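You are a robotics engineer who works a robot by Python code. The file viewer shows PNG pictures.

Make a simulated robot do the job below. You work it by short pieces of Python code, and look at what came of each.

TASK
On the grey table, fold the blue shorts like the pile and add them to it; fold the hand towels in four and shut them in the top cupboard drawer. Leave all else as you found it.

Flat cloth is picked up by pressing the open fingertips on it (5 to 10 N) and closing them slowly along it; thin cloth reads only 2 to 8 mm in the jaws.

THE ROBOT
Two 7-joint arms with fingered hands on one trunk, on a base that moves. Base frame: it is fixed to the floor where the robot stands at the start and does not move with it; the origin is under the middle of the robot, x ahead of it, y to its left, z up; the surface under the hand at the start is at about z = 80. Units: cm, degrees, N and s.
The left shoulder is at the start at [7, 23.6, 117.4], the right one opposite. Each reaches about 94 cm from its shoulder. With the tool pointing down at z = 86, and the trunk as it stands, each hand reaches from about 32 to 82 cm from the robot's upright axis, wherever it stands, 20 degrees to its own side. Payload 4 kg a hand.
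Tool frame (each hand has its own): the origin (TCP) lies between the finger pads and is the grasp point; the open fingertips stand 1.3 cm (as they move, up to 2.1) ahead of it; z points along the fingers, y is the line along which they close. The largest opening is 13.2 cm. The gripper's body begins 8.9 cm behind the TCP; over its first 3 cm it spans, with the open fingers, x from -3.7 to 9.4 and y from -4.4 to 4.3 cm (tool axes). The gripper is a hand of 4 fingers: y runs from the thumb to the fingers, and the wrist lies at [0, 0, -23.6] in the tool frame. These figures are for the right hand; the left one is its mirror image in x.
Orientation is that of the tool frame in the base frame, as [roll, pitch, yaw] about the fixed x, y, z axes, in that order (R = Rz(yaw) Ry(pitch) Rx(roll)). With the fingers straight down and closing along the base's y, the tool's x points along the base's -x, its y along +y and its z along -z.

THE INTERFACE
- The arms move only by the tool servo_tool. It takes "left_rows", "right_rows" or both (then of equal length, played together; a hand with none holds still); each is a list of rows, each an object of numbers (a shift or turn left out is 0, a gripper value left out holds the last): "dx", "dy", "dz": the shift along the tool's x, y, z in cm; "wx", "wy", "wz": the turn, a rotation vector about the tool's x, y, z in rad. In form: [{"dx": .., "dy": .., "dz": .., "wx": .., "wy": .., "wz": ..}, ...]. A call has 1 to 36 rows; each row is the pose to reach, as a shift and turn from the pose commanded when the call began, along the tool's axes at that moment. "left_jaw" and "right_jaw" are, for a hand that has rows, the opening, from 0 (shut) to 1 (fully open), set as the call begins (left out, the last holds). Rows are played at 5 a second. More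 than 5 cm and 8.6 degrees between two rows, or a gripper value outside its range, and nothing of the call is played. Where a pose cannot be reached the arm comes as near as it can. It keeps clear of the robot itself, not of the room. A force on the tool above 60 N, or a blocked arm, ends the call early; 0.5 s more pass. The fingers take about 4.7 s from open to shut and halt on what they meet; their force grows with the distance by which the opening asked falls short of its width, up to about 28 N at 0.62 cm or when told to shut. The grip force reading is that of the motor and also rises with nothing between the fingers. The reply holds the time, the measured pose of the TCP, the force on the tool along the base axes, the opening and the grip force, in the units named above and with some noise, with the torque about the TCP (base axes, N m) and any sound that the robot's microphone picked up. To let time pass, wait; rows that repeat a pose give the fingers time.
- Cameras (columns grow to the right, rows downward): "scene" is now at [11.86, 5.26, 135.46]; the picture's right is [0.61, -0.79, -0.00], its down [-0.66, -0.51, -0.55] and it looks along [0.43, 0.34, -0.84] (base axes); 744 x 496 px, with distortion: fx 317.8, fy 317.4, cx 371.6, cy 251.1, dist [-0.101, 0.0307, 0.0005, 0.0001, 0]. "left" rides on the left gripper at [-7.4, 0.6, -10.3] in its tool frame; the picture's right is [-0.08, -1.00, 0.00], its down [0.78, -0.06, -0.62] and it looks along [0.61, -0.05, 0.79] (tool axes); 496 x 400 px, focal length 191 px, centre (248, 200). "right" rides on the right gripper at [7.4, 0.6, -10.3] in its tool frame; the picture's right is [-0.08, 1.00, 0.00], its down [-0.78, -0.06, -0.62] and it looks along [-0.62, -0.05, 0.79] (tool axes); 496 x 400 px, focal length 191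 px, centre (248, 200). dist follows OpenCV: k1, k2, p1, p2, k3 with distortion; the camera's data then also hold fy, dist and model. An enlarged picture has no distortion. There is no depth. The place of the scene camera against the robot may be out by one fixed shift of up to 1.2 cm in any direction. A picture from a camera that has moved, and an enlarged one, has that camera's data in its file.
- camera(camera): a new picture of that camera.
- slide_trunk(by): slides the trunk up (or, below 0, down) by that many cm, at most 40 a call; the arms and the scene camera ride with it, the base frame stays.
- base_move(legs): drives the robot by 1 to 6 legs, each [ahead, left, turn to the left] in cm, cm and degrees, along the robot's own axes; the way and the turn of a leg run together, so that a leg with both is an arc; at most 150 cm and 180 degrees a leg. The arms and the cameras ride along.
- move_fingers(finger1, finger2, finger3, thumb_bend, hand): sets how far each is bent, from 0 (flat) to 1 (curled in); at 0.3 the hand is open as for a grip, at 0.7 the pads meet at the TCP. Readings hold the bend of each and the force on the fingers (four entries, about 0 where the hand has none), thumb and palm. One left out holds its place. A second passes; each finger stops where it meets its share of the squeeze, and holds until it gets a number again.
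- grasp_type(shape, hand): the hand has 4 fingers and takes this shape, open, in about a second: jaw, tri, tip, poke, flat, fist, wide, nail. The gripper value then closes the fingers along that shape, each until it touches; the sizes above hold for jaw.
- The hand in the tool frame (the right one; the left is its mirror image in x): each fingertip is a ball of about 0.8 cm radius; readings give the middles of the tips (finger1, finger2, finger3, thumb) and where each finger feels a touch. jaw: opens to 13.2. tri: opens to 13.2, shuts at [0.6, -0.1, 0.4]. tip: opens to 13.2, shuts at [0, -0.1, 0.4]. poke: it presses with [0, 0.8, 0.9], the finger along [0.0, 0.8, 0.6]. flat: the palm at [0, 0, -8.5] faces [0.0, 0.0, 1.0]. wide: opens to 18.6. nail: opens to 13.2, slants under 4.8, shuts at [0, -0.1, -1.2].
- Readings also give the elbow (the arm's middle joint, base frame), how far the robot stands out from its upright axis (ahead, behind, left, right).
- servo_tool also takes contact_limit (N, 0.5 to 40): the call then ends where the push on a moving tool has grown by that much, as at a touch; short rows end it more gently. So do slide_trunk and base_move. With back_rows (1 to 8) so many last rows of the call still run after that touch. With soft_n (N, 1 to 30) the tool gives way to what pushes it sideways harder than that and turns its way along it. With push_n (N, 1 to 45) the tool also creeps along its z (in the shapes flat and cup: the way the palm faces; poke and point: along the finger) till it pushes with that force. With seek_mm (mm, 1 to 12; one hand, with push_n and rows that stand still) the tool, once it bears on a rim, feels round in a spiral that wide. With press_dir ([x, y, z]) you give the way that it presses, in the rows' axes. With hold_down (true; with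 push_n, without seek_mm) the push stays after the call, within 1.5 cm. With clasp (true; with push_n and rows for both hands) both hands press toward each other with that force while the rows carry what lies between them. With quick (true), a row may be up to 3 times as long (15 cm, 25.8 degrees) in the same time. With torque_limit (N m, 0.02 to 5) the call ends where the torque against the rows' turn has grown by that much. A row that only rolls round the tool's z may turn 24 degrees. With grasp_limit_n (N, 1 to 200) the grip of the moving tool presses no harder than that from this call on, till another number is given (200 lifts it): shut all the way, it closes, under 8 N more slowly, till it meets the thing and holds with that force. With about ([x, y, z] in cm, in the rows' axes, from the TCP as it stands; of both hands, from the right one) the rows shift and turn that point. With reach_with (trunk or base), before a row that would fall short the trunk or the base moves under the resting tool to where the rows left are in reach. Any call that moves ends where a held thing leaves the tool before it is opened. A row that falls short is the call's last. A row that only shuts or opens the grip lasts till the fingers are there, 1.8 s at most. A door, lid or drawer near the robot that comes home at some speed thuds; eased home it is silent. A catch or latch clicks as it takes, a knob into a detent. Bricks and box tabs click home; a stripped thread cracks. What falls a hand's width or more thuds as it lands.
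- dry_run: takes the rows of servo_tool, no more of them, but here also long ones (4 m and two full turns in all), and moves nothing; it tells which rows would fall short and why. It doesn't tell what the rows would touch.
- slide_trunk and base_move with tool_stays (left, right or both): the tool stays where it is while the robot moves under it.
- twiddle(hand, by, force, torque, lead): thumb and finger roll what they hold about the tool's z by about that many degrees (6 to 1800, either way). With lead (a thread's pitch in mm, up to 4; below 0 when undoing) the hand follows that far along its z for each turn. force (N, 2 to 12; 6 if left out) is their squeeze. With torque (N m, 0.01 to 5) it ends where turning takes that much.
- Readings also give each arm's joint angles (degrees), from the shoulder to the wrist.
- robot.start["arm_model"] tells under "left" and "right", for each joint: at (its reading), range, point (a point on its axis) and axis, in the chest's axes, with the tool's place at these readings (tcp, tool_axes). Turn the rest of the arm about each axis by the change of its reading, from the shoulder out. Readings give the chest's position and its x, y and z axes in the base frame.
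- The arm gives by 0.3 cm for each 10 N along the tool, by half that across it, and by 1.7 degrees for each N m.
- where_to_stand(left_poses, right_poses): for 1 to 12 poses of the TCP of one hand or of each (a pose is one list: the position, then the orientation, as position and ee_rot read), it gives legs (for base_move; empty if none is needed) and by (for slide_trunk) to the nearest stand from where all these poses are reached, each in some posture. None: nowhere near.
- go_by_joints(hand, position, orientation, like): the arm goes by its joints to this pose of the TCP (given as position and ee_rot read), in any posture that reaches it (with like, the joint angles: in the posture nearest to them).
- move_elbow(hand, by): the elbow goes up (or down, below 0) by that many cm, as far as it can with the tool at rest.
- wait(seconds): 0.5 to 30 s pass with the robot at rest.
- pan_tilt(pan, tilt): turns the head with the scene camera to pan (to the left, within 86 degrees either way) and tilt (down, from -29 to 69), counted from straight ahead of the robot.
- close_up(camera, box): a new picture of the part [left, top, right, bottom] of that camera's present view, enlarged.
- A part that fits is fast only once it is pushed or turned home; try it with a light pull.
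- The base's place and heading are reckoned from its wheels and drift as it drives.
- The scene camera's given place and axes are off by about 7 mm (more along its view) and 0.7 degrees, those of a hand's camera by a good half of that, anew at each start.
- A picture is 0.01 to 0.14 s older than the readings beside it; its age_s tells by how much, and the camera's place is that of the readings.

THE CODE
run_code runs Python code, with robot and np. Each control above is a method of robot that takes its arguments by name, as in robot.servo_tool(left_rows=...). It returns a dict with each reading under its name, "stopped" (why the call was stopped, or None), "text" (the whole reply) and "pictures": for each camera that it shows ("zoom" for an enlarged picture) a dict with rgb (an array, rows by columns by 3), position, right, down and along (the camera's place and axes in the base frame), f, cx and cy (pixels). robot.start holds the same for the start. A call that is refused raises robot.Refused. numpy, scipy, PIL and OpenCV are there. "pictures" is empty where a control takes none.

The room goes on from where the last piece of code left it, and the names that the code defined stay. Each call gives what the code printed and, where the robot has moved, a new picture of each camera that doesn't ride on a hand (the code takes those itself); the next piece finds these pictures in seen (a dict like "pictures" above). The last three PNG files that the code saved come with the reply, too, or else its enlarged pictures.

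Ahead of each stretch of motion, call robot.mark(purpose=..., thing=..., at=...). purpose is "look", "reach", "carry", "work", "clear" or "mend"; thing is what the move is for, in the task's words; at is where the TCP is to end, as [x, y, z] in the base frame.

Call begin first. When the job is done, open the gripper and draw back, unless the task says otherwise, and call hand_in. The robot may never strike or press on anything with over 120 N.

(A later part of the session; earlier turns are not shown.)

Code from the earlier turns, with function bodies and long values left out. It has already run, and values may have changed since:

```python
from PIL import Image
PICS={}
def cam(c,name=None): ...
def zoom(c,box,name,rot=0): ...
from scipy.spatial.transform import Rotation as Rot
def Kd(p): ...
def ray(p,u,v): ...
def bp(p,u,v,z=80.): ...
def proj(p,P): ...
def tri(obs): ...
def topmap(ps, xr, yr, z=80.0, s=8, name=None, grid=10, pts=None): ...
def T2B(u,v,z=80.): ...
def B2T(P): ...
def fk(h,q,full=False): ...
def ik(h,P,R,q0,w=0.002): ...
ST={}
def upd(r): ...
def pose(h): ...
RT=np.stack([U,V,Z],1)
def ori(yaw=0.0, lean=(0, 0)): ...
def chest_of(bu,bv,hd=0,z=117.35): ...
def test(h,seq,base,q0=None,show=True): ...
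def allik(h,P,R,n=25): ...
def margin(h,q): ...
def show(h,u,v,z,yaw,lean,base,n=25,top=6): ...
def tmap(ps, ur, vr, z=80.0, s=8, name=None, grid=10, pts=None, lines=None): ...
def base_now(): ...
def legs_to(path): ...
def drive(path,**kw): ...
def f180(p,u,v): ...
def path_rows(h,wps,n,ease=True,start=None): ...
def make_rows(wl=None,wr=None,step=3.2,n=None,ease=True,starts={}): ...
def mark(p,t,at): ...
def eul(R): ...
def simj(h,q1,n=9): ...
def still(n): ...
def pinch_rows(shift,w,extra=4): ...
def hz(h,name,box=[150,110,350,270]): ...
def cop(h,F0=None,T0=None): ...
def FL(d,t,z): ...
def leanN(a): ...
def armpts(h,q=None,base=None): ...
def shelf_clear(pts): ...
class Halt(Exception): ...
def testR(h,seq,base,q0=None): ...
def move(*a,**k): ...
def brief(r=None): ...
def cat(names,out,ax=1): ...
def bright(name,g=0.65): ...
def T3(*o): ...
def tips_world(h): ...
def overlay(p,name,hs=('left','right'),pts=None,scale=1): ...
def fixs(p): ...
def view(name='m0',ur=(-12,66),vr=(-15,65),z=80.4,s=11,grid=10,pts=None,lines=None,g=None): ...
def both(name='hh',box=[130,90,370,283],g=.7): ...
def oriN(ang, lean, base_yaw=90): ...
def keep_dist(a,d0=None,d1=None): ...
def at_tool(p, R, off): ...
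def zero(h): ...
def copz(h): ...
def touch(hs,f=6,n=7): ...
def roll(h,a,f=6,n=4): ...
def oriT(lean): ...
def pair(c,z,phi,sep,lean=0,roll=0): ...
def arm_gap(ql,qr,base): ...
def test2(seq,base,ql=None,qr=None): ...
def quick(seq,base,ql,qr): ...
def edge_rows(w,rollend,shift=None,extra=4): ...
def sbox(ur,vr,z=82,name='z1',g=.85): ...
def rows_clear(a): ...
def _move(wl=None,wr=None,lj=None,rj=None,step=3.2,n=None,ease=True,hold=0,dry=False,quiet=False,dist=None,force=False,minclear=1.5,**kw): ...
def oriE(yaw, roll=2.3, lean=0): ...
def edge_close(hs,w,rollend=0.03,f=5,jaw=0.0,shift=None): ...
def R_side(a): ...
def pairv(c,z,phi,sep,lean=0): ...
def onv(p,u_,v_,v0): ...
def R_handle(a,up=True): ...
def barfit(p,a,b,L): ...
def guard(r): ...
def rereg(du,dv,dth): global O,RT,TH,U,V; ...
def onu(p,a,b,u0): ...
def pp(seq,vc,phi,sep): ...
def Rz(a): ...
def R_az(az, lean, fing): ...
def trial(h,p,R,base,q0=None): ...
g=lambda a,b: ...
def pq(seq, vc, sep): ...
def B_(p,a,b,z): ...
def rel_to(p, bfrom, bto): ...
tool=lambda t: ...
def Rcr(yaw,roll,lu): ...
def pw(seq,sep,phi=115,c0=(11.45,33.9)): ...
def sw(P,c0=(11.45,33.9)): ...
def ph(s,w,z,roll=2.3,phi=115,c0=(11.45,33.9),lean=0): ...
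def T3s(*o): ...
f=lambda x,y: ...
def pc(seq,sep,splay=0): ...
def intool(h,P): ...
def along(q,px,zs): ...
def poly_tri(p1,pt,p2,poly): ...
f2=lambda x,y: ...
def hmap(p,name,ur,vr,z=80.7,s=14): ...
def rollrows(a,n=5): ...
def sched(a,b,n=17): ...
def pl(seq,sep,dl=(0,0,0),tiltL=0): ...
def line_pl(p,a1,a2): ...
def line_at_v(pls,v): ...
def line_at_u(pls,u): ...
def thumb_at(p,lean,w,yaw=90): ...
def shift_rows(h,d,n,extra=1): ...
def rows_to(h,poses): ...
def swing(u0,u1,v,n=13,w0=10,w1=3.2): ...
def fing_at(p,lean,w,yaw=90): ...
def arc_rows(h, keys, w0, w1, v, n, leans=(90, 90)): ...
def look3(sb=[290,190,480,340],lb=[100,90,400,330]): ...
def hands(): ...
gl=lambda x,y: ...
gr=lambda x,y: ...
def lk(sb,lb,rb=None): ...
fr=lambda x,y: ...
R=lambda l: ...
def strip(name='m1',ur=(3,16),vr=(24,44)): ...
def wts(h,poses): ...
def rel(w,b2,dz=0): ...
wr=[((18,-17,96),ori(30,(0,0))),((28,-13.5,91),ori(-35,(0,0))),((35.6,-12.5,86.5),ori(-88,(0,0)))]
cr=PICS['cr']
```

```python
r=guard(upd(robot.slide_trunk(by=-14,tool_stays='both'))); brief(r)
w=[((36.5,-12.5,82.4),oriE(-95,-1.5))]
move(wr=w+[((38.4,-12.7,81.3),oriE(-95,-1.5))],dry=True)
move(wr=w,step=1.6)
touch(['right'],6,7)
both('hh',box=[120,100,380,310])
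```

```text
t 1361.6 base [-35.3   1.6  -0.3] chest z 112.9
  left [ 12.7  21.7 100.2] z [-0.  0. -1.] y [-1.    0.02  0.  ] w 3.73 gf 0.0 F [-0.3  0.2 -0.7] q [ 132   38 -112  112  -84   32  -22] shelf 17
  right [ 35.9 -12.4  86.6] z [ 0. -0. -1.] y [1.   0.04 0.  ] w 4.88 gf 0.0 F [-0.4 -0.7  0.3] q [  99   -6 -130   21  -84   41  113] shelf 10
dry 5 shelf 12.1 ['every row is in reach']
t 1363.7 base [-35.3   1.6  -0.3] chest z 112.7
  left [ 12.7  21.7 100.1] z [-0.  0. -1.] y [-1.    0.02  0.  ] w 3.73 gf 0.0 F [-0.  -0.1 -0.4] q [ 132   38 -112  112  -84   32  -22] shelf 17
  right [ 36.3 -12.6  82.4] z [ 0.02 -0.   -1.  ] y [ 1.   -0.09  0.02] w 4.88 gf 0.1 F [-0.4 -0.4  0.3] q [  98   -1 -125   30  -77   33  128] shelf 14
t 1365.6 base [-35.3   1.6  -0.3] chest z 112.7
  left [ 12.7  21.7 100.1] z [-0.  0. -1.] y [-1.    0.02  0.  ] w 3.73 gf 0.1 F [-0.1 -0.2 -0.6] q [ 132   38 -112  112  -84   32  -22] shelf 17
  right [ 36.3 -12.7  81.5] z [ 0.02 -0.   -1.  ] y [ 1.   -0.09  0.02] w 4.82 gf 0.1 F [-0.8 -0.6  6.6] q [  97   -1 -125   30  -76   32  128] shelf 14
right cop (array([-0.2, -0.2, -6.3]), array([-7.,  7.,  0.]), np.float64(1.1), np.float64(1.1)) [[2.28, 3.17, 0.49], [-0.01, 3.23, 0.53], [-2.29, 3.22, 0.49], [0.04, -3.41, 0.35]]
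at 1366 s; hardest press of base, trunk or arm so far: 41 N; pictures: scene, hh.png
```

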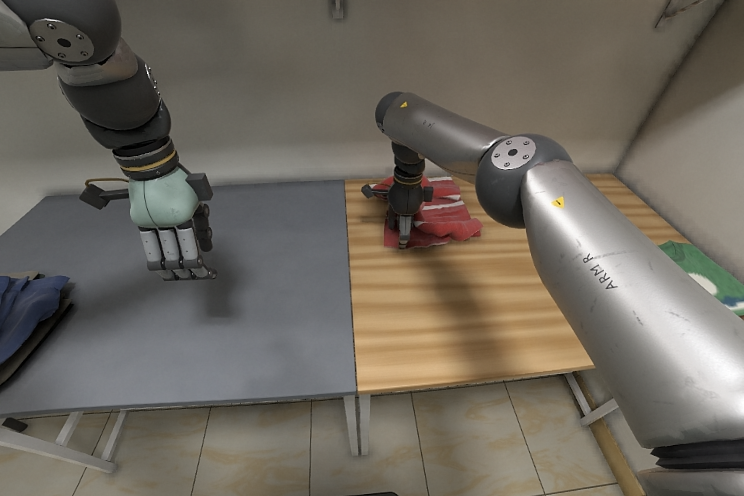

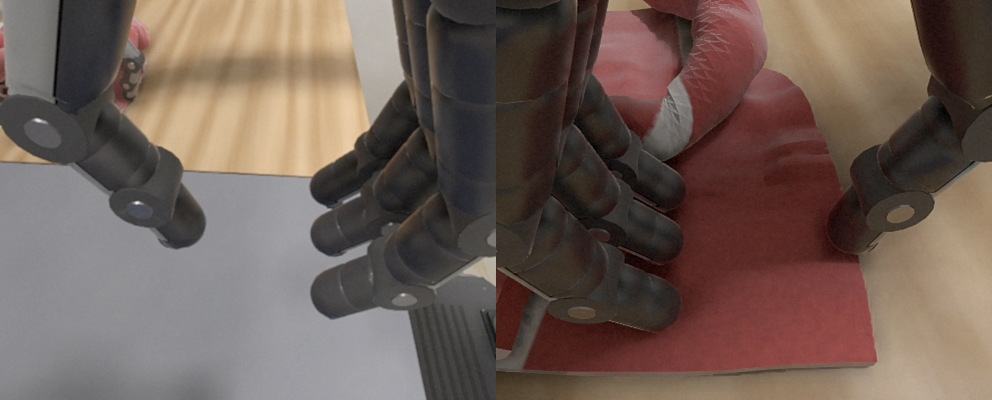

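```python
mark('work','red hand towel',(38,-12.8,81.5))
edge_close(['right'],4.85,rollend=-0.02,f=5.5,shift=1.6)
both('hh',box=[120,100,380,310])
```

```text
t 1368.5 base [-35.3   1.6  -0.3] chest z 112.7
  left [ 12.6  21.7 100.2] z [-0.  0. -1.] y [-1.    0.02  0.  ] w 3.73 gf 0.0 F [-0.4 -0.4 -0.6] q [ 132   38 -112  112  -84   32  -22] shelf 17
  right [ 37.9 -12.8  81.6] z [ 0.04 -0.01 -1.  ] y [ 0.99 -0.1   0.04] w 0.0 gf 27.9 F [-1.  -0.7  4.6] q [  96   -6 -137   22  -72   44  130] shelf 15
right [[2.29, -0.17, 0.28], [0.01, 0.76, 0.63], [-2.25, -0.26, 0.31], [0.02, -1.11, 0.39]]
at 1369 s; hardest press of base, trunk or arm so far: 41 N; pictures: scene, hh.png
```

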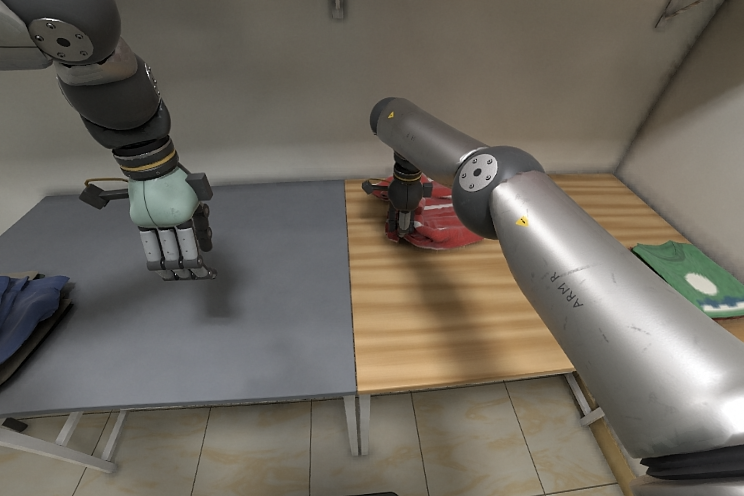

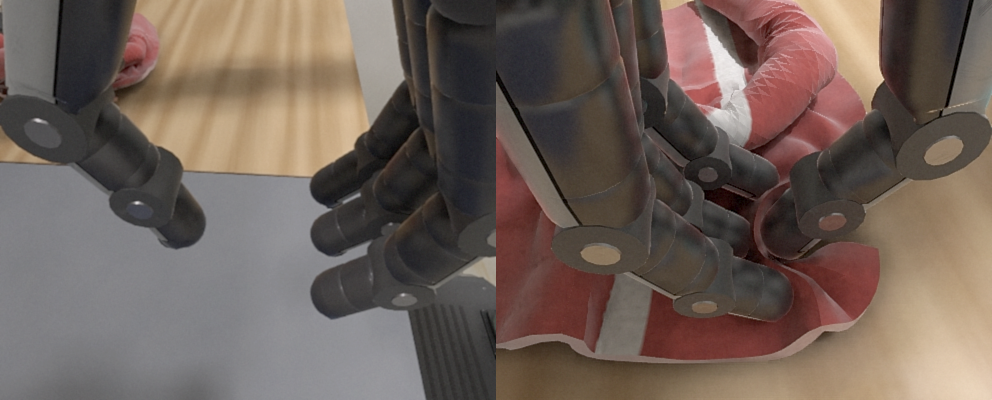

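```python
a=hz('right','hr',[140,110,260,207]); Image.fromarray(a).resize((1240,1000),Image.LANCZOS).save('hr.png'); bright('hr',.55)
q=fixs(zoom('scene',[370,205,450,258],'z1')); PICS['z1']=q; bright('z1',.7)
```

```text
at 1369 s; hardest press of base, trunk or arm so far: 41 N; pictures: hr.png, z1.png
```

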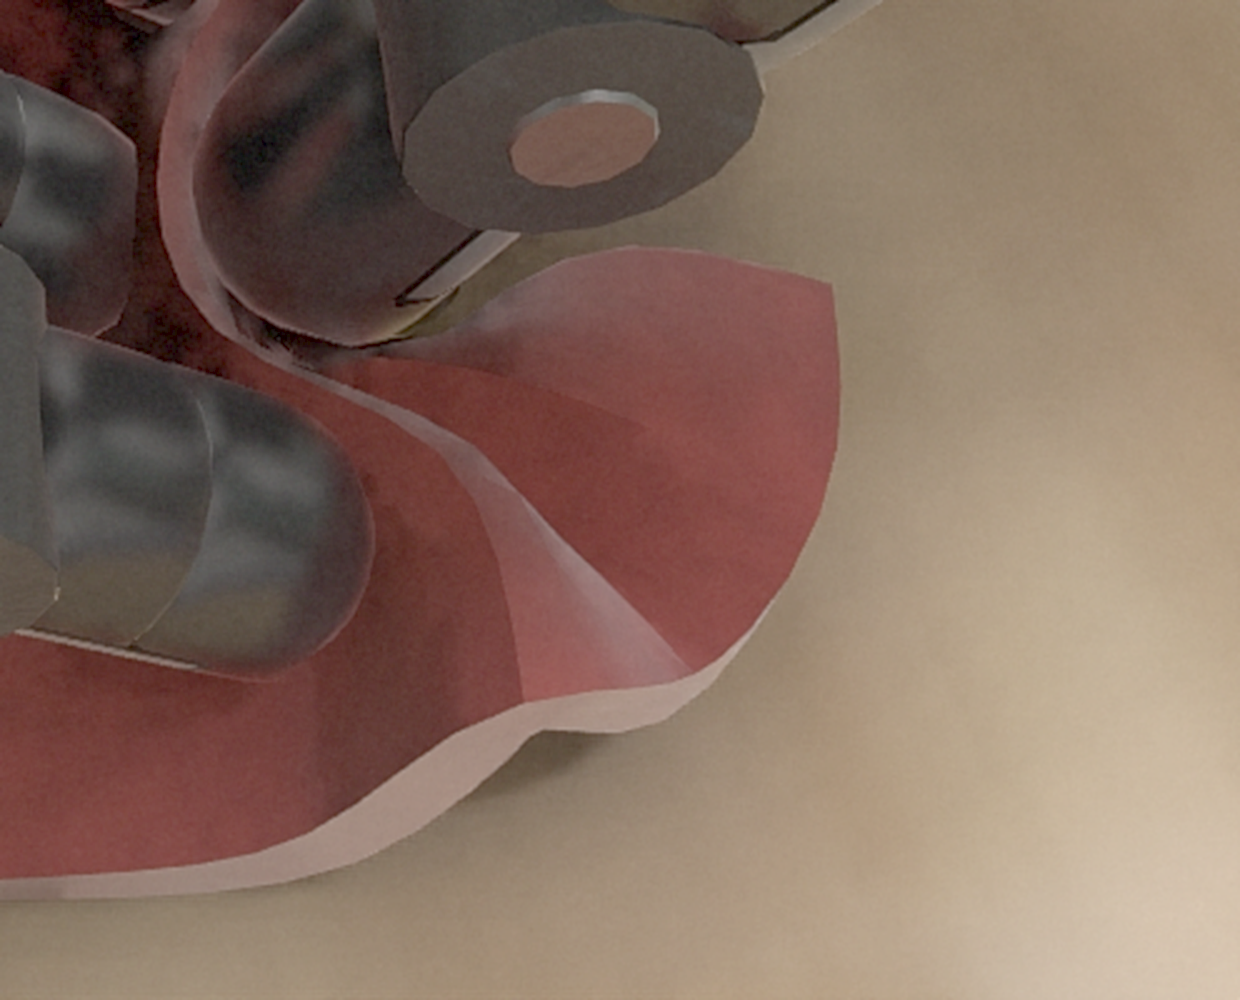

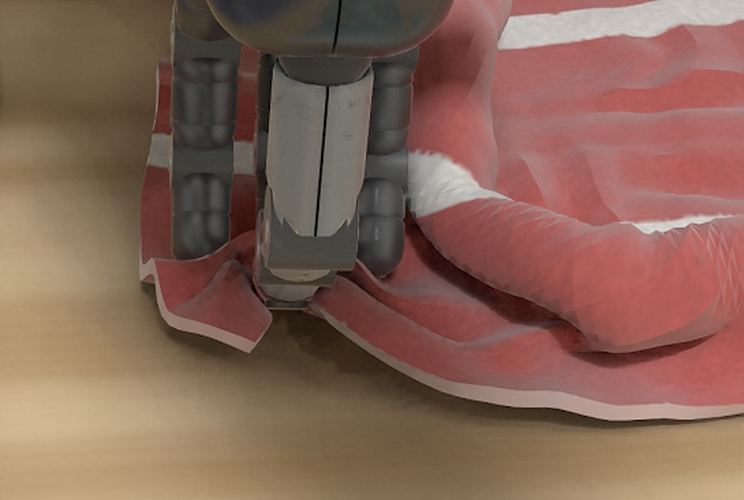

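```python
mark('carry','red hand towel',(14.7,-17,135))
move(wr=[((36.8,-12.9,85),ori(-93,(0,0))),((33,-13.3,89),ori(-80,(0,0)))],step=2.0)
both('hh',box=[100,40,400,282])
if ST['right_gripper_force']>20:
    wr=[((26,-14.5,97),ori(-45,(0,0))),((18,-16,108),ori(10,(3,5))),((14.7,-17,121),ori(60,(8,15)))]
    move(wr=wr,step=3,dry=True)
```

```text
t 1371.4 base [-35.3   1.6  -0.3] chest z 112.7
  left [ 12.7  21.7 100.1] z [-0.  0. -1.] y [-1.    0.02  0.  ] w 3.73 gf 0.0 F [ 0.  -0.2 -0.6] q [ 132   38 -112  112  -84   32  -22] shelf 17
  right [ 33.  -13.2  88.7] z [ 0.  0. -1.] y [0.98 0.18 0.  ] w 0.0 gf 28.4 F [-0.3 -0.5  0.1] q [ 112    8 -128   55  -72   37  126] shelf 8
dry 28 shelf 5.3 ['every row is in reach']
at 1371 s; hardest press of base, trunk or arm so far: 41 N; pictures: scene, hh.png
```

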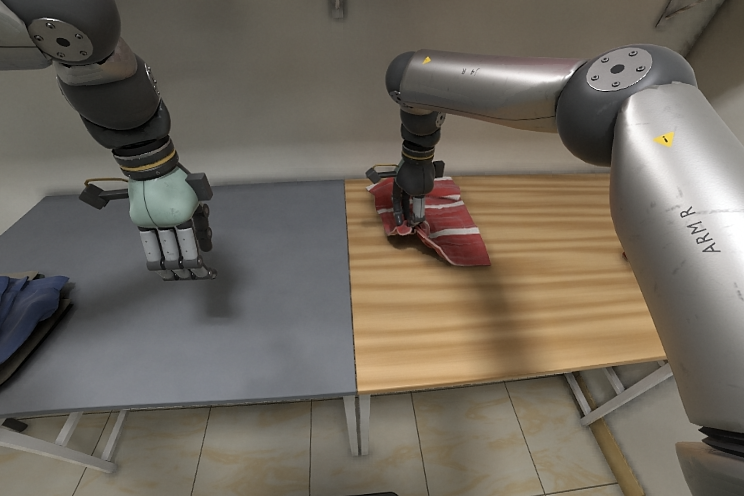

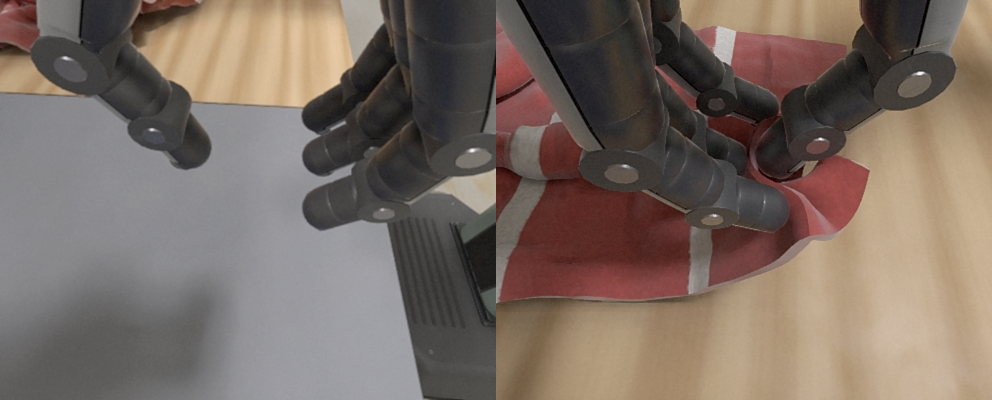

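```python
move(wr=wr,step=3)
r=guard(upd(robot.slide_trunk(by=14))); brief(r)
hands()
```

```text
t 1378.0 base [-35.3   1.6  -0.3] chest z 112.7
  left [ 12.7  21.6 100.1] z [-0.  0. -1.] y [-1.    0.02  0.  ] w 3.73 gf 0.1 F [-0.1 -0.2 -0.6] q [ 132   38 -112  111  -84   32  -22] shelf 17
  right [ 14.7 -17.  121. ] z [ 0.14  0.26 -0.96] y [-0.86  0.5   0.01] w 0.0 gf 28.1 F [-0.4 -0.6 -0.4] q [ 162   32 -130   93  -73   59   -2] shelf 14
t 1380.8 base [-35.3   1.6  -0.3] chest z 126.6
  left [ 12.8  21.7 114. ] z [-0.  0. -1.] y [-1.    0.02  0.  ] w 3.73 gf 0.1 F [-0.5 -0.  -0.9] q [ 132   38 -112  111  -84   32  -22] shelf 14
  right [ 14.7 -17.  134.9] z [ 0.14  0.26 -0.96] y [-0.86  0.5   0.01] w 0.0 gf 27.8 F [-0.3 -0.6 -0.6] q [ 162   32 -130   93  -73   59   -2] shelf 13
at 1383 s; hardest press of base, trunk or arm so far: 41 N; pictures: scene, hh.png
```

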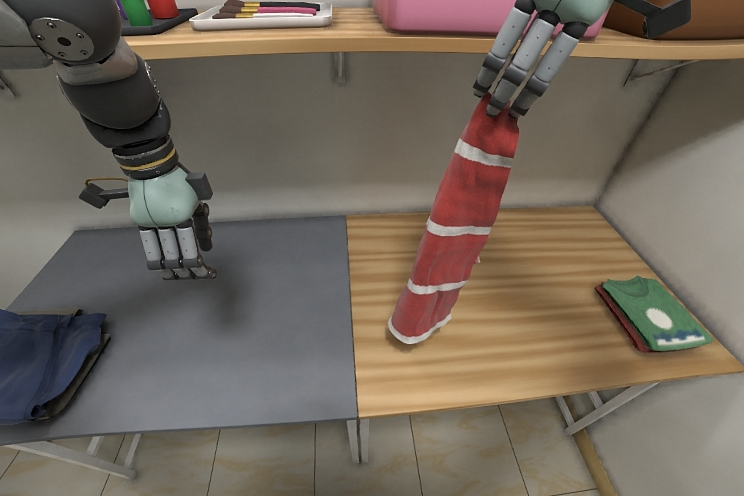

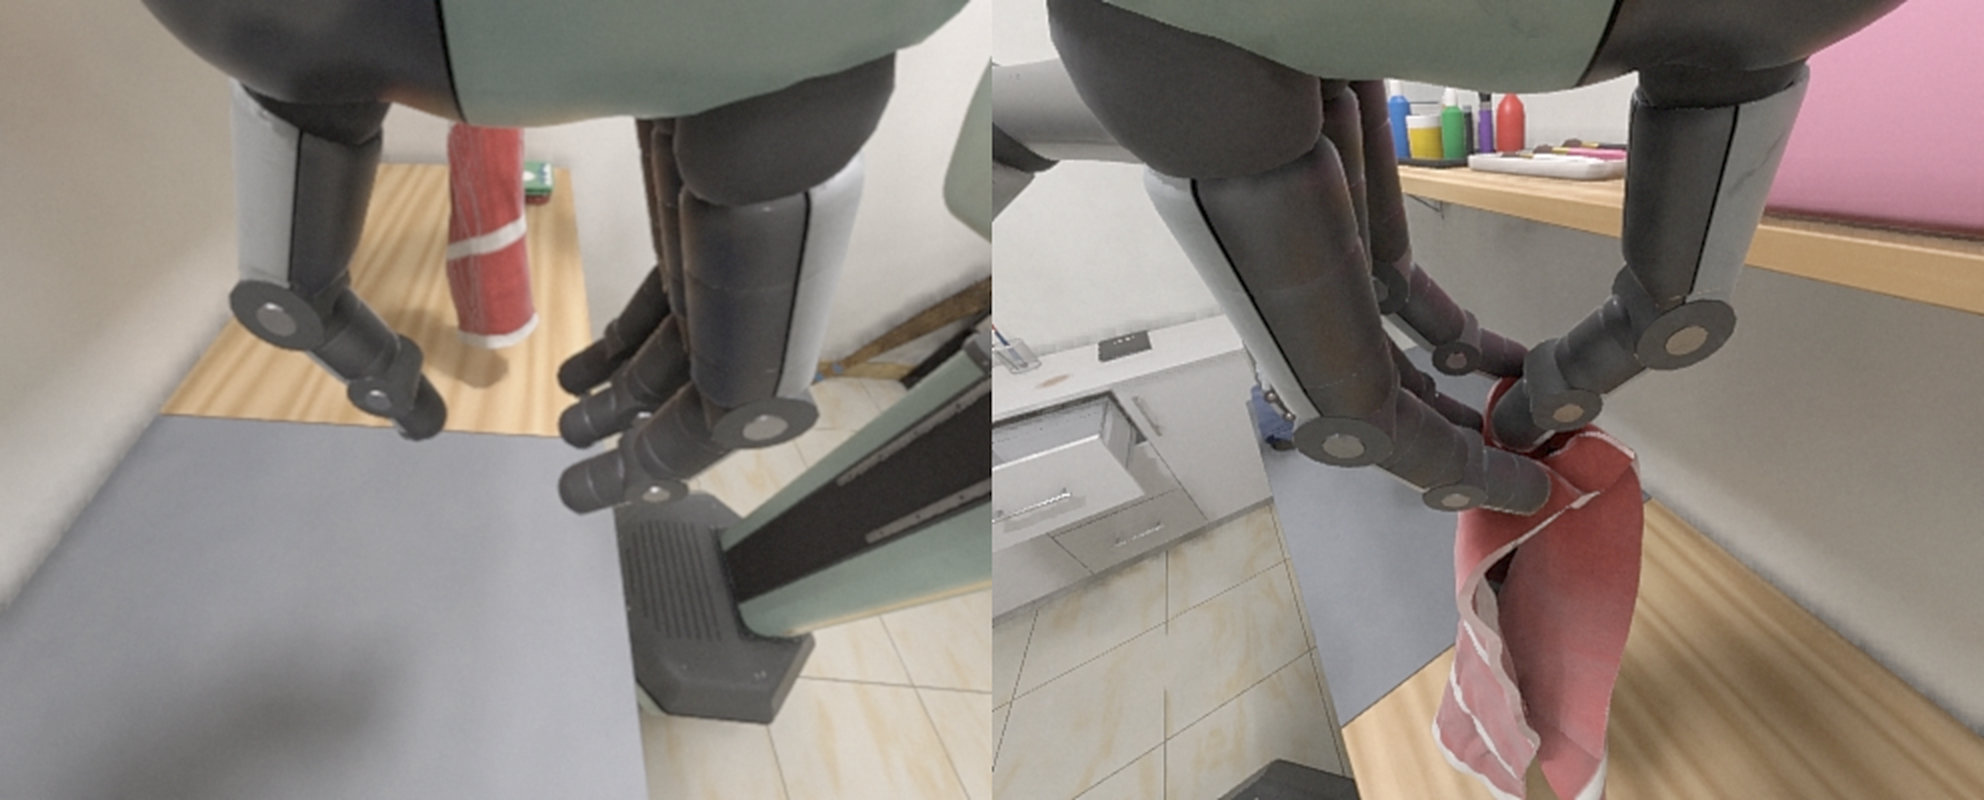

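```python
a=hz('right','hr',[150,0,300,200]); Image.fromarray(a).resize((1240,1000),Image.LANCZOS).save('hr.png'); bright('hr',.7)
q=fixs(zoom('scene',[370,180,560,350],'z1')); PICS['z1']=q; bright('z1',.7)
```

```text
at 1387 s; hardest press of base, trunk or arm so far: 41 N; pictures: hr.png, z1.png
```

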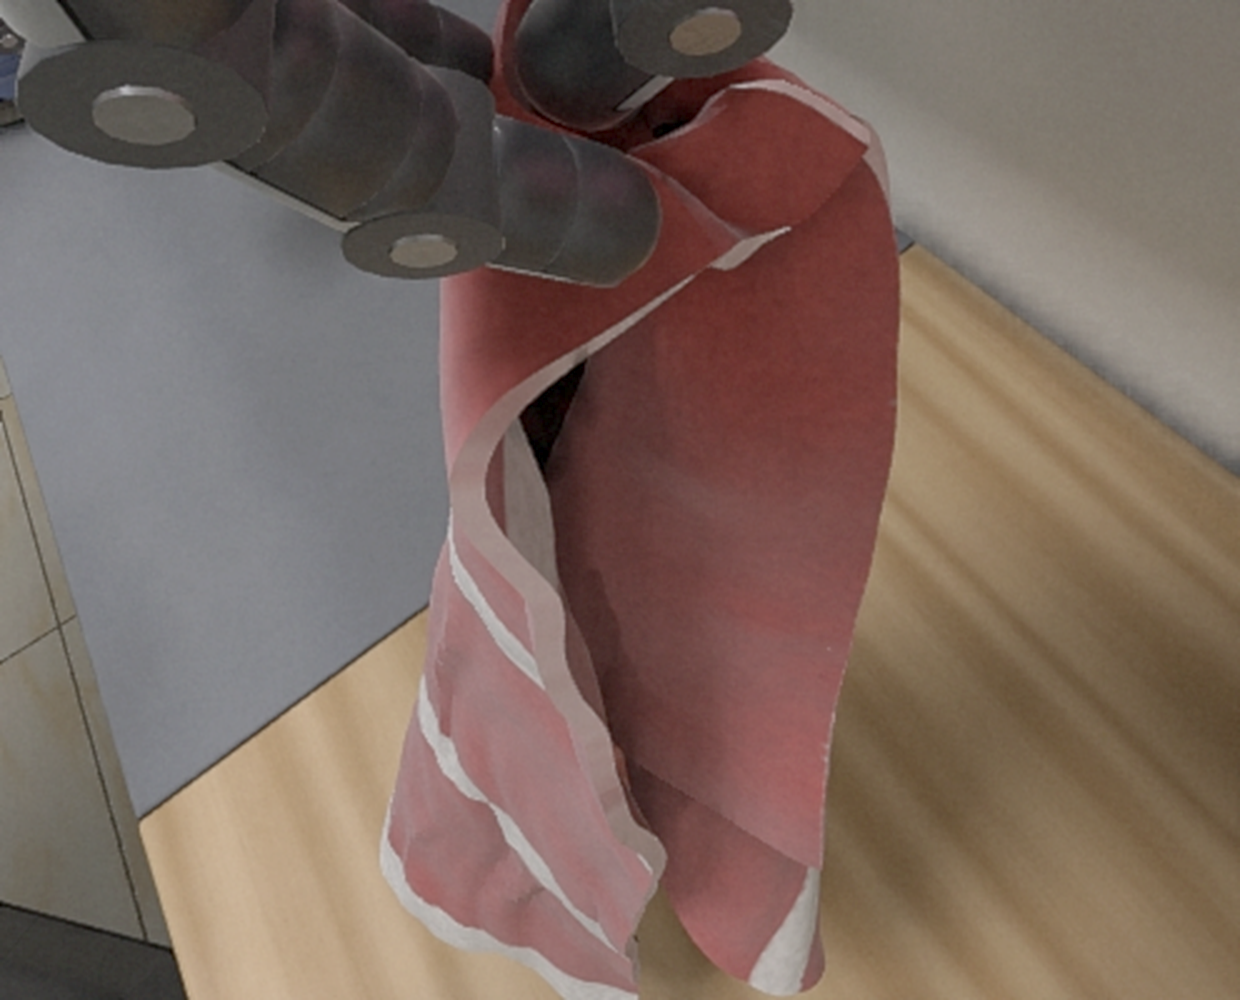

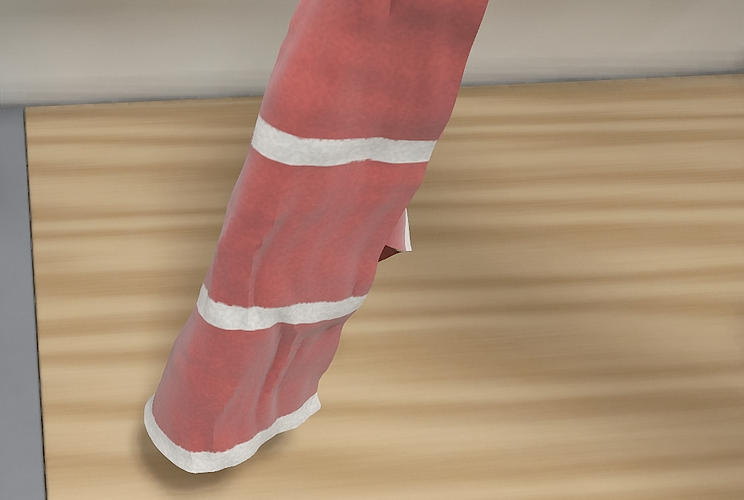

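```python
hr=PICS['hr']; P0=pose('right')[0]
def onsph(p,px,c,rad):
    o,r=ray(p,*px); b=r@(o-c); d=b*b-((o-c)@(o-c)-rad**2); return B2T(o+(-b+np.sqrt(d))*r).round(1)
g25=lambda x,y:g(x/2.5,y/2.5)
for q,rad in [((820,868),25),((720,810),25),((630,755),25.8),((860,620),15),((897,330),7)]: print(q,onsph(hr,g25(*q),P0,rad))
for q,rad in [((655,860),23),((635,960),36)]: print('long',q,onsph(hr,g25(*q),P0,rad))
print(B2T(P0))
```

```text
(820, 868) [ 18.8 -23.6 111.1]
(720, 810) [ 17.8 -21.2 110.4]
(630, 755) [ 16.9 -18.7 109.2]
(860, 620) [ 19.2 -22.1 121.5]
(897, 330) [ 18.3 -21.5 130.8]
long (655, 860) [ 15.3 -21.3 112.3]
long (635, 960) [ 15.8 -20.9  99.1]
[ 14.73452101 -17.04725563 134.87      ]
at 1387 s; hardest press of base, trunk or arm so far: 41 N; pictures: none, as the robot has not moved
```

```python
mark('carry','red hand towel',(5,23,134.5))
drive([(-47.2,35.5,0)],contact_limit=15)
R0=pose('right')[1]; Rz=lambda a:Rot.from_euler('z',a,degrees=True).as_matrix()
wr=[((3.5,18.5,134.8),Rz(50)@R0),((4.5,21,134.6),Rz(105)@R0),((5,23,134.5),Rz(155)@R0)]
wl=[((2,53,113.5),ori(90,(0,-25))),((3.5,49,112.5),R_az(-90,52,-90)),((4,45,112),R_az(-90,76,-90))]
move(wl=wl,wr=wr,step=3,dry=True)
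```

```text
t 1395.1 base [-46.8  36.2   0.3] chest z 126.6
  left [  0.6  56.6 114.2] z [-0.  0. -1.] y [-1.    0.01  0.  ] w 3.73 gf 0.0 F [-0.6 -0.1 -0.6] q [ 132   38 -112  112  -84   32  -22] shelf 26
  right [  2.8  17.9 135. ] z [ 0.14  0.26 -0.96] y [-0.87  0.5   0.01] w 0.0 gf 28.4 F [-0.6 -0.4 -0.5] q [ 162   32 -130   93  -74   59   -2] shelf 25
dry 31 shelf 20.5 ['right hand would fall short: row 11, 12, 13, 14, 15, 16, 17, 18, 19, 20, 21, 22, 23, 24, 25, 26, 27, 28, 29, 30, 31 (row 11: joint 3, 5 at its end (1 is at the shoulder); short by 0.2 cm and 5.0 degrees; the last pose is in reach with the trunk moved by 15.0 cm; with reach_with the robot looks for a place from which the rows are in reach)']
at 1397 s; hardest press of base, trunk or arm so far: 41 N; pictures: scene
```

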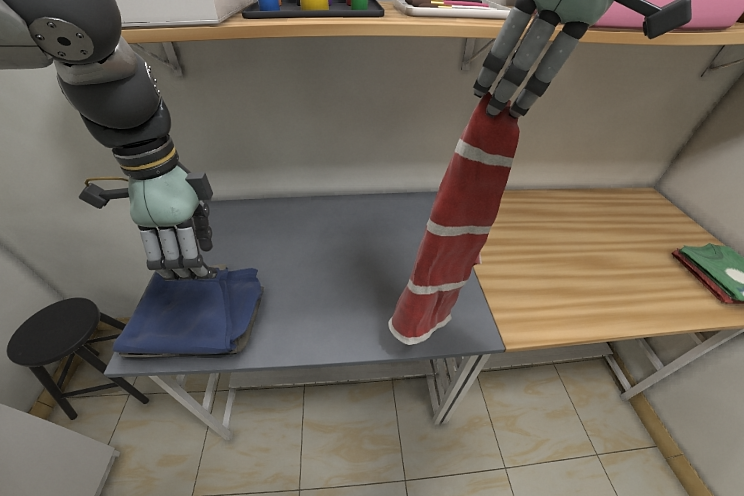

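```python
for ln,zz in [((16,4),134),((20,2),134),((16,8),133.5)]:
    wr=[((3.5,18.5,134.6),ori(110,(11,12))),((4.5,21,134.3),ori(165,(14,8))),((5,23,zz),ori(215,ln))]
    move(wl=wl,wr=wr,step=3,dry=True)
```

```text
dry 31 shelf 22.0 ['every row is in reach']
dry 32 shelf 22.0 ['every row is in reach']
dry 31 shelf 22.0 ['every row is in reach']
at 1397 s; hardest press of base, trunk or arm so far: 41 N; pictures: scene
```

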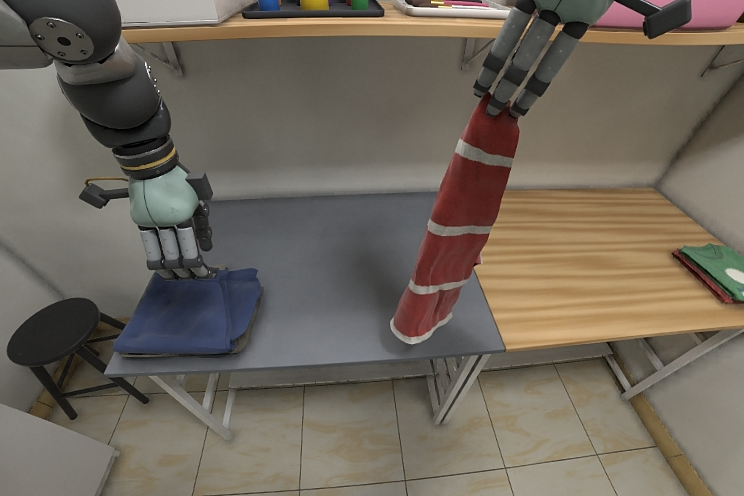

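```python
wr=[((3.5,18.5,134.8),ori(110,(11,12))),((4.5,21,134.6),ori(165,(14,7))),((5,23,134.5),ori(212,(16,3)))]
mark('reach','red hand towel',(4,30,114))
move(wl=wl,wr=wr,step=3,lj=0.3)
lk([330,130,500,300],[120,60,400,286],[100,0,400,240])
```

```text
t 1404.3 base [-46.7  36.2   0.3] chest z 126.7
  left [  4.   44.9 112. ] z [-0.   -0.97 -0.24] y [-1.   -0.    0.01] w 3.89 gf 0.1 F [ 1.1  0.9 -0.9] q [  94   65 -106  111  -10   42  -17] shelf 27
  right [  5.   23.  134.6] z [ 0.27  0.06 -0.96] y [ 0.52 -0.85  0.1 ] w 0.0 gf 27.8 F [-0.5 -0.7 -0.4] q [ 162   21 -127   95  -70   51 -145] shelf 22
at 1407 s; hardest press of base, trunk or arm so far: 41 N; pictures: scene, z1.png, hh.png
```

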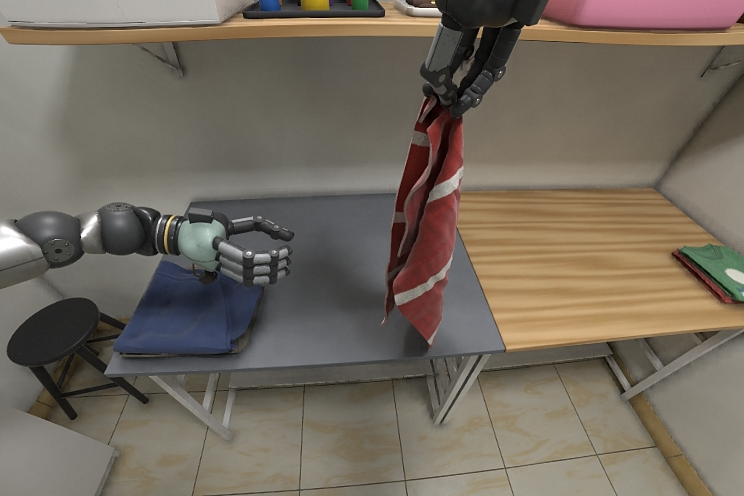

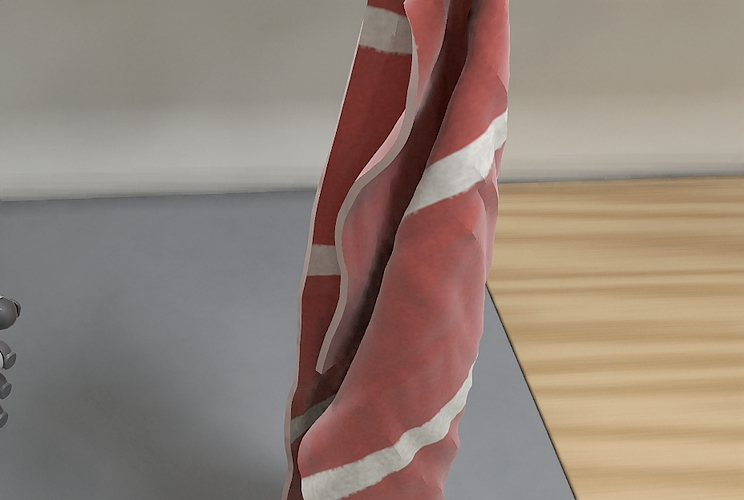

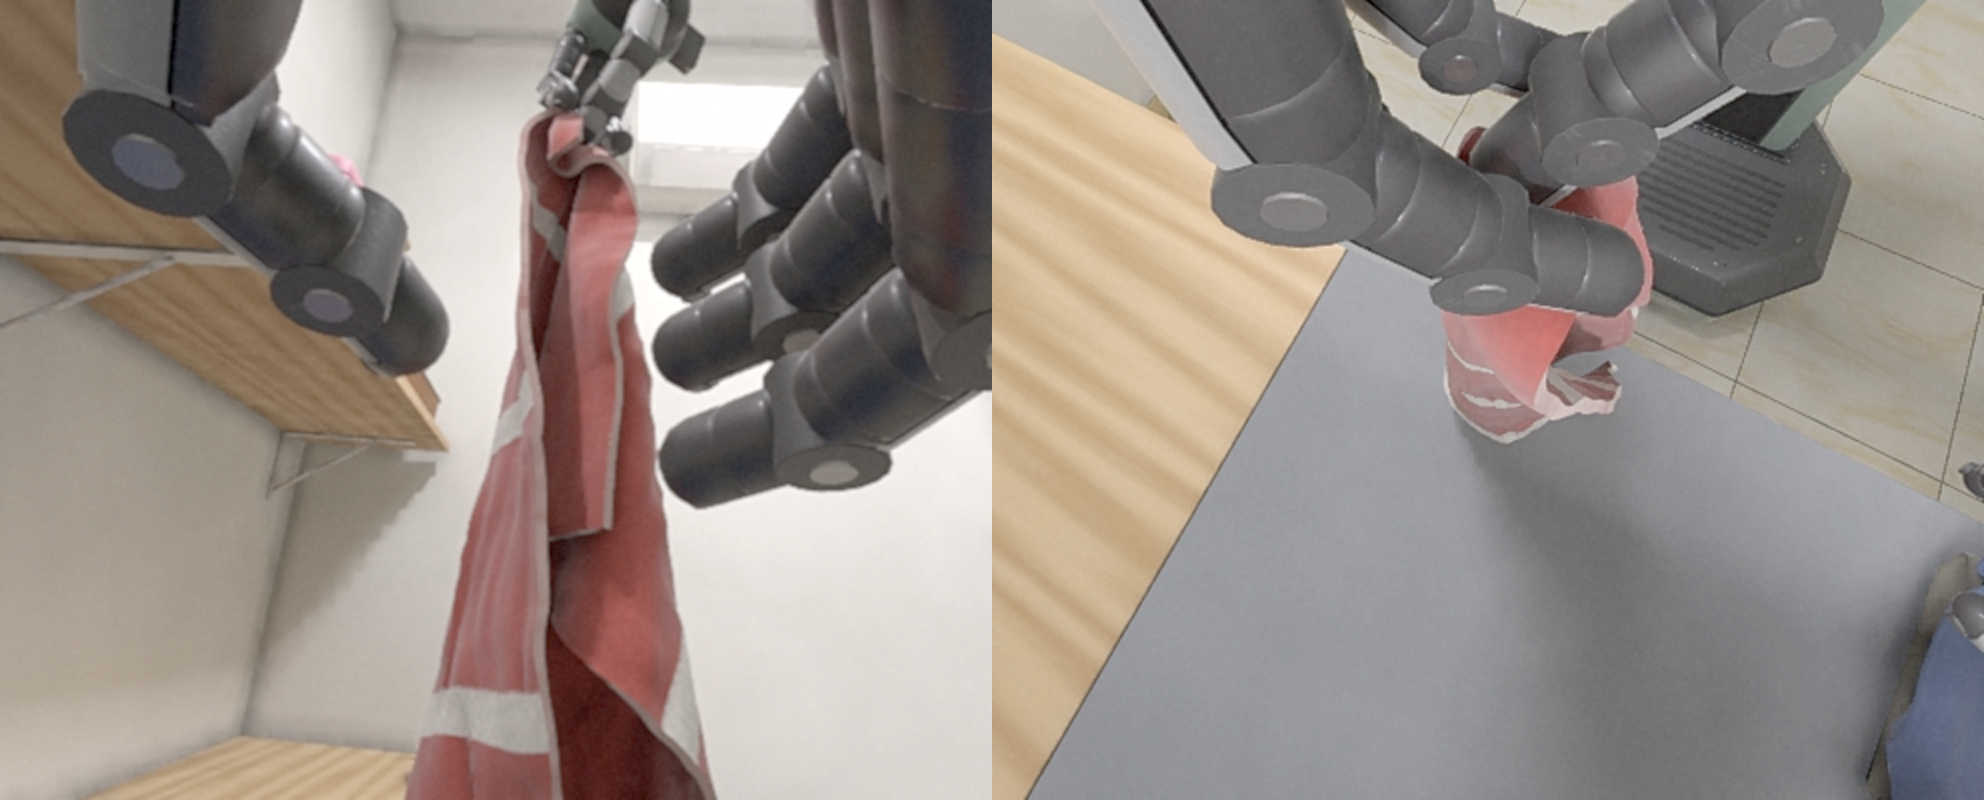

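```python
lk([370,190,470,300],[190,110,270,200],[170,70,290,170])
```

```text
at 1408 s; hardest press of base, trunk or arm so far: 41 N; pictures: z1.png, hh.png
```

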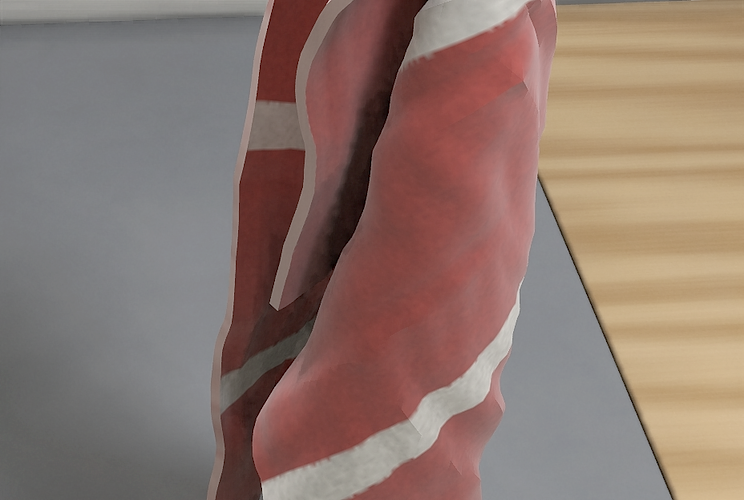

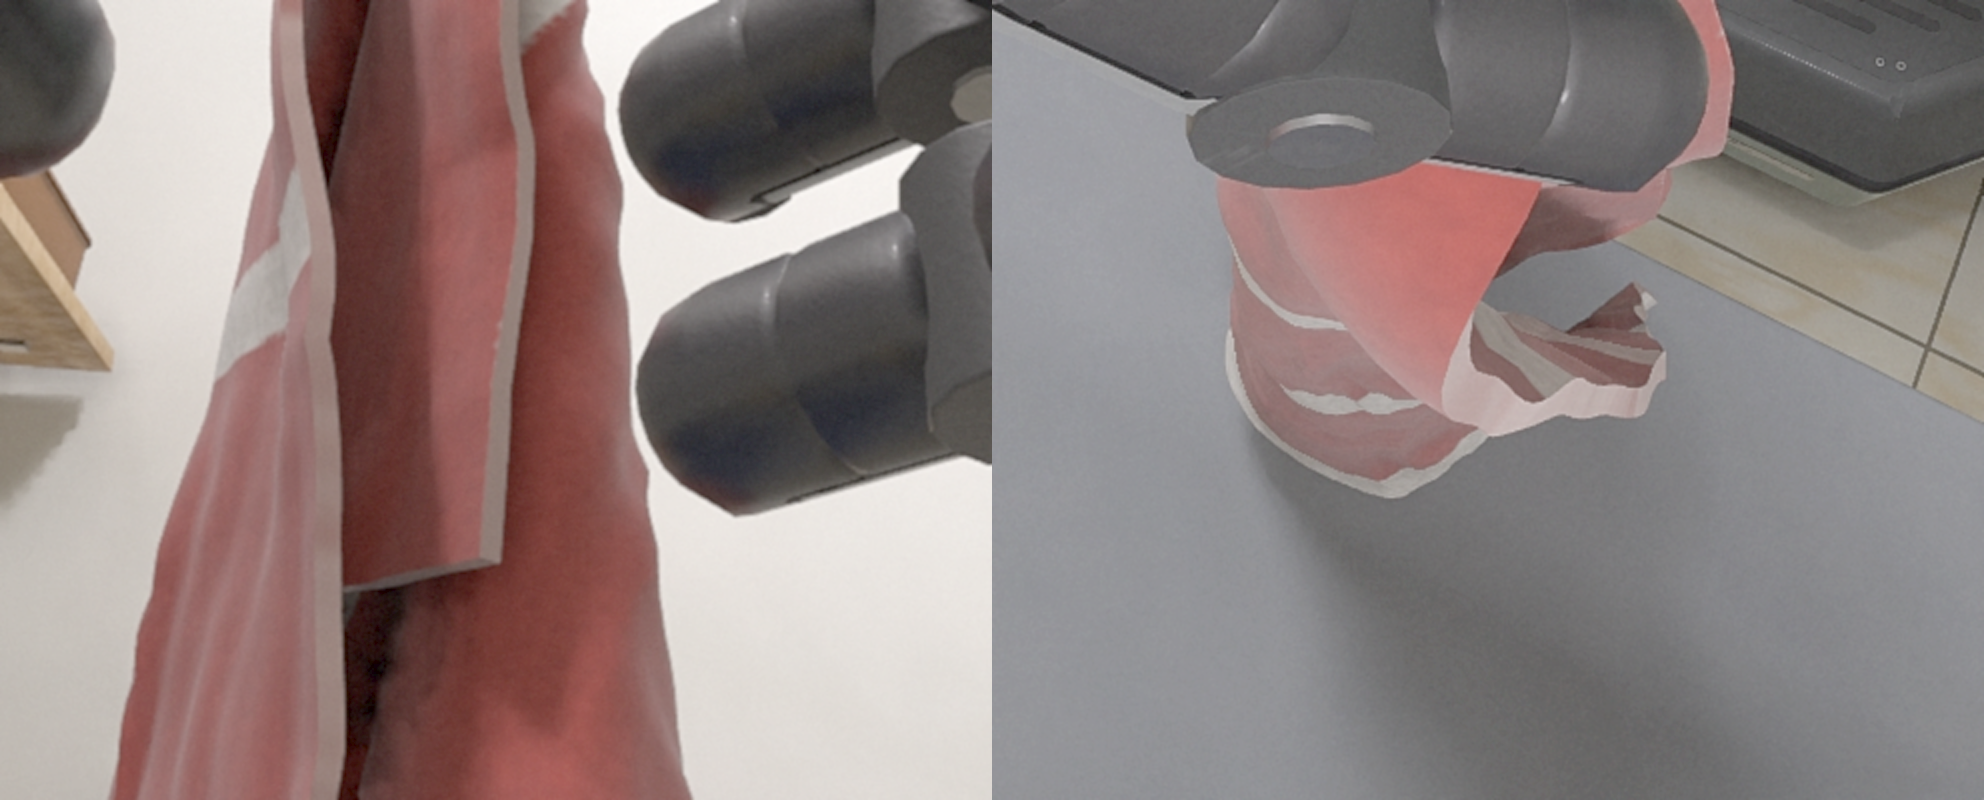

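```python
hr,hl,z1=PICS['hr'],PICS['hl'],PICS['z1']
sh=[(325,20),(302,70),(303,120),(310,175),(298,225),(283,270),(275,305)]
for q in [(490,555),(497,450),(510,330),(525,160),(512,50)]: print('S',q,poly_tri(hl,gl(*q),z1,sh))
lo=[(279,307),(305,292),(333,268)]
for q in [(450,568),(400,578),(348,590)]: print('B',q,poly_tri(hl,gl(*q),z1,lo))
le=[(268,0),(250,110),(238,190),(232,290),(218,380),(213,490)]
for q in [(292,50),(320,250),(325,400),(330,600),(330,780)]: print('long',q,poly_tri(hl,gl(*q),z1,le))
ff=[(420,10),(400,70),(372,160),(360,225),(335,270),(305,345),(265,405),(253,450),(262,490)]
for q in [(600,100),(622,220),(645,480),(660,620),(685,780)]: print('front',q,poly_tri(hl,gl(*q),z1,ff))
```

```text
S (490, 555) (array([  1.7,  27.1, 110.5]), 0.09, array([275., 305.]))
S (497, 450) (array([  1.6,  27. , 112.1]), 0.0, array([282., 276.]))
S (510, 330) (array([  1.5,  26.8, 114.3]), 0.01, array([296., 232.]))
S (525, 160) (array([  1.3,  26.6, 117.5]), 0.0, array([308., 161.]))
S (512, 50) (array([  1.6,  26.9, 119.6]), 0.01, array([303., 103.]))
B (450, 568) (array([  2.3,  26.5, 110.2]), 0.0, array([291., 300.]))
B (400, 578) (array([  3.1,  25.5, 110.1]), 0.01, array([314., 284.]))
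B (348, 590) (array([  4. ,  24.6, 109.9]), 0.01, array([332., 269.]))
long (292, 50) (array([  5.7,  27.6, 119. ]), 0.02, array([261.,  41.]))
long (320, 250) (array([  4.9,  28.1, 115.1]), 0.02, array([244., 150.]))
long (325, 400) (array([  4.6,  28.2, 112.5]), 0.0, array([237., 211.]))
long (330, 600) (array([  4.2,  28.2, 109.4]), 0.02, array([232., 282.]))
long (330, 780) (array([  4. ,  28.4, 106.9]), 0.03, array([226., 331.]))
front (600, 100) (array([ -0.2,  25. , 119.5]), 0.02, array([378., 141.]))
front (622, 220) (array([ -0.7,  25.3, 116.9]), 0.02, array([362., 214.]))
front (645, 480) (array([ -1. ,  26.5, 111.9]), 0.01, array([309., 336.]))
front (660, 620) (array([ -1.1,  27.4, 109.6]), 0.01, array([278., 385.]))
front (685, 780) (array([ -1.4,  28. , 107.3]), 0.01, array([256., 437.]))
at 1408 s; hardest press of base, trunk or arm so far: 41 N; pictures: none, as the robot has not moved
```

```python
wr=[((8,13,134.5),ori(200,(14,3))),((11,5.5,132.5),ori(190,(12,3))),((12,8,125.5),ori(184,(6,2))),((11.5,17,118.5),ori(180,(0,0))),((10,28,113.5),ori(178,(-6,0)))]
wl=[((4,48,103),R_az(-90,72,-90)),((4,48,96),R_az(-90,68,-90))]
move(wl=wl,wr=wr,step=2.4,dry=True)
mark('work','red hand towel',(10,28,113.5))
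move(wl=wl,wr=wr,step=2.4)
lk([330,190,520,370],[120,60,400,286],[100,0,400,240])
```

```text
dry 23 shelf 14.1 ['every row is in reach']
t 1412.5 base [-46.7  36.2   0.3] chest z 126.7
  left [ 4.1 48.  96. ] z [-0.   -0.93 -0.37] y [-1.  0. -0.] w 3.89 gf 0.1 F [ 1.2  0.6 -0.3] q [  85   60 -115  101  -10   42  -34] shelf 33
  right [ 10.   27.9 113.4] z [-0.1  -0.01 -1.  ] y [-0.04 -1.    0.01] w 0.0 gf 28.0 F [-0.2 -0.9 -0.2] q [ 130    8 -126   79  -73   49 -115] shelf 15
at 1415 s; hardest press of base, trunk or arm so far: 41 N; pictures: scene, z1.png, hh.png
```

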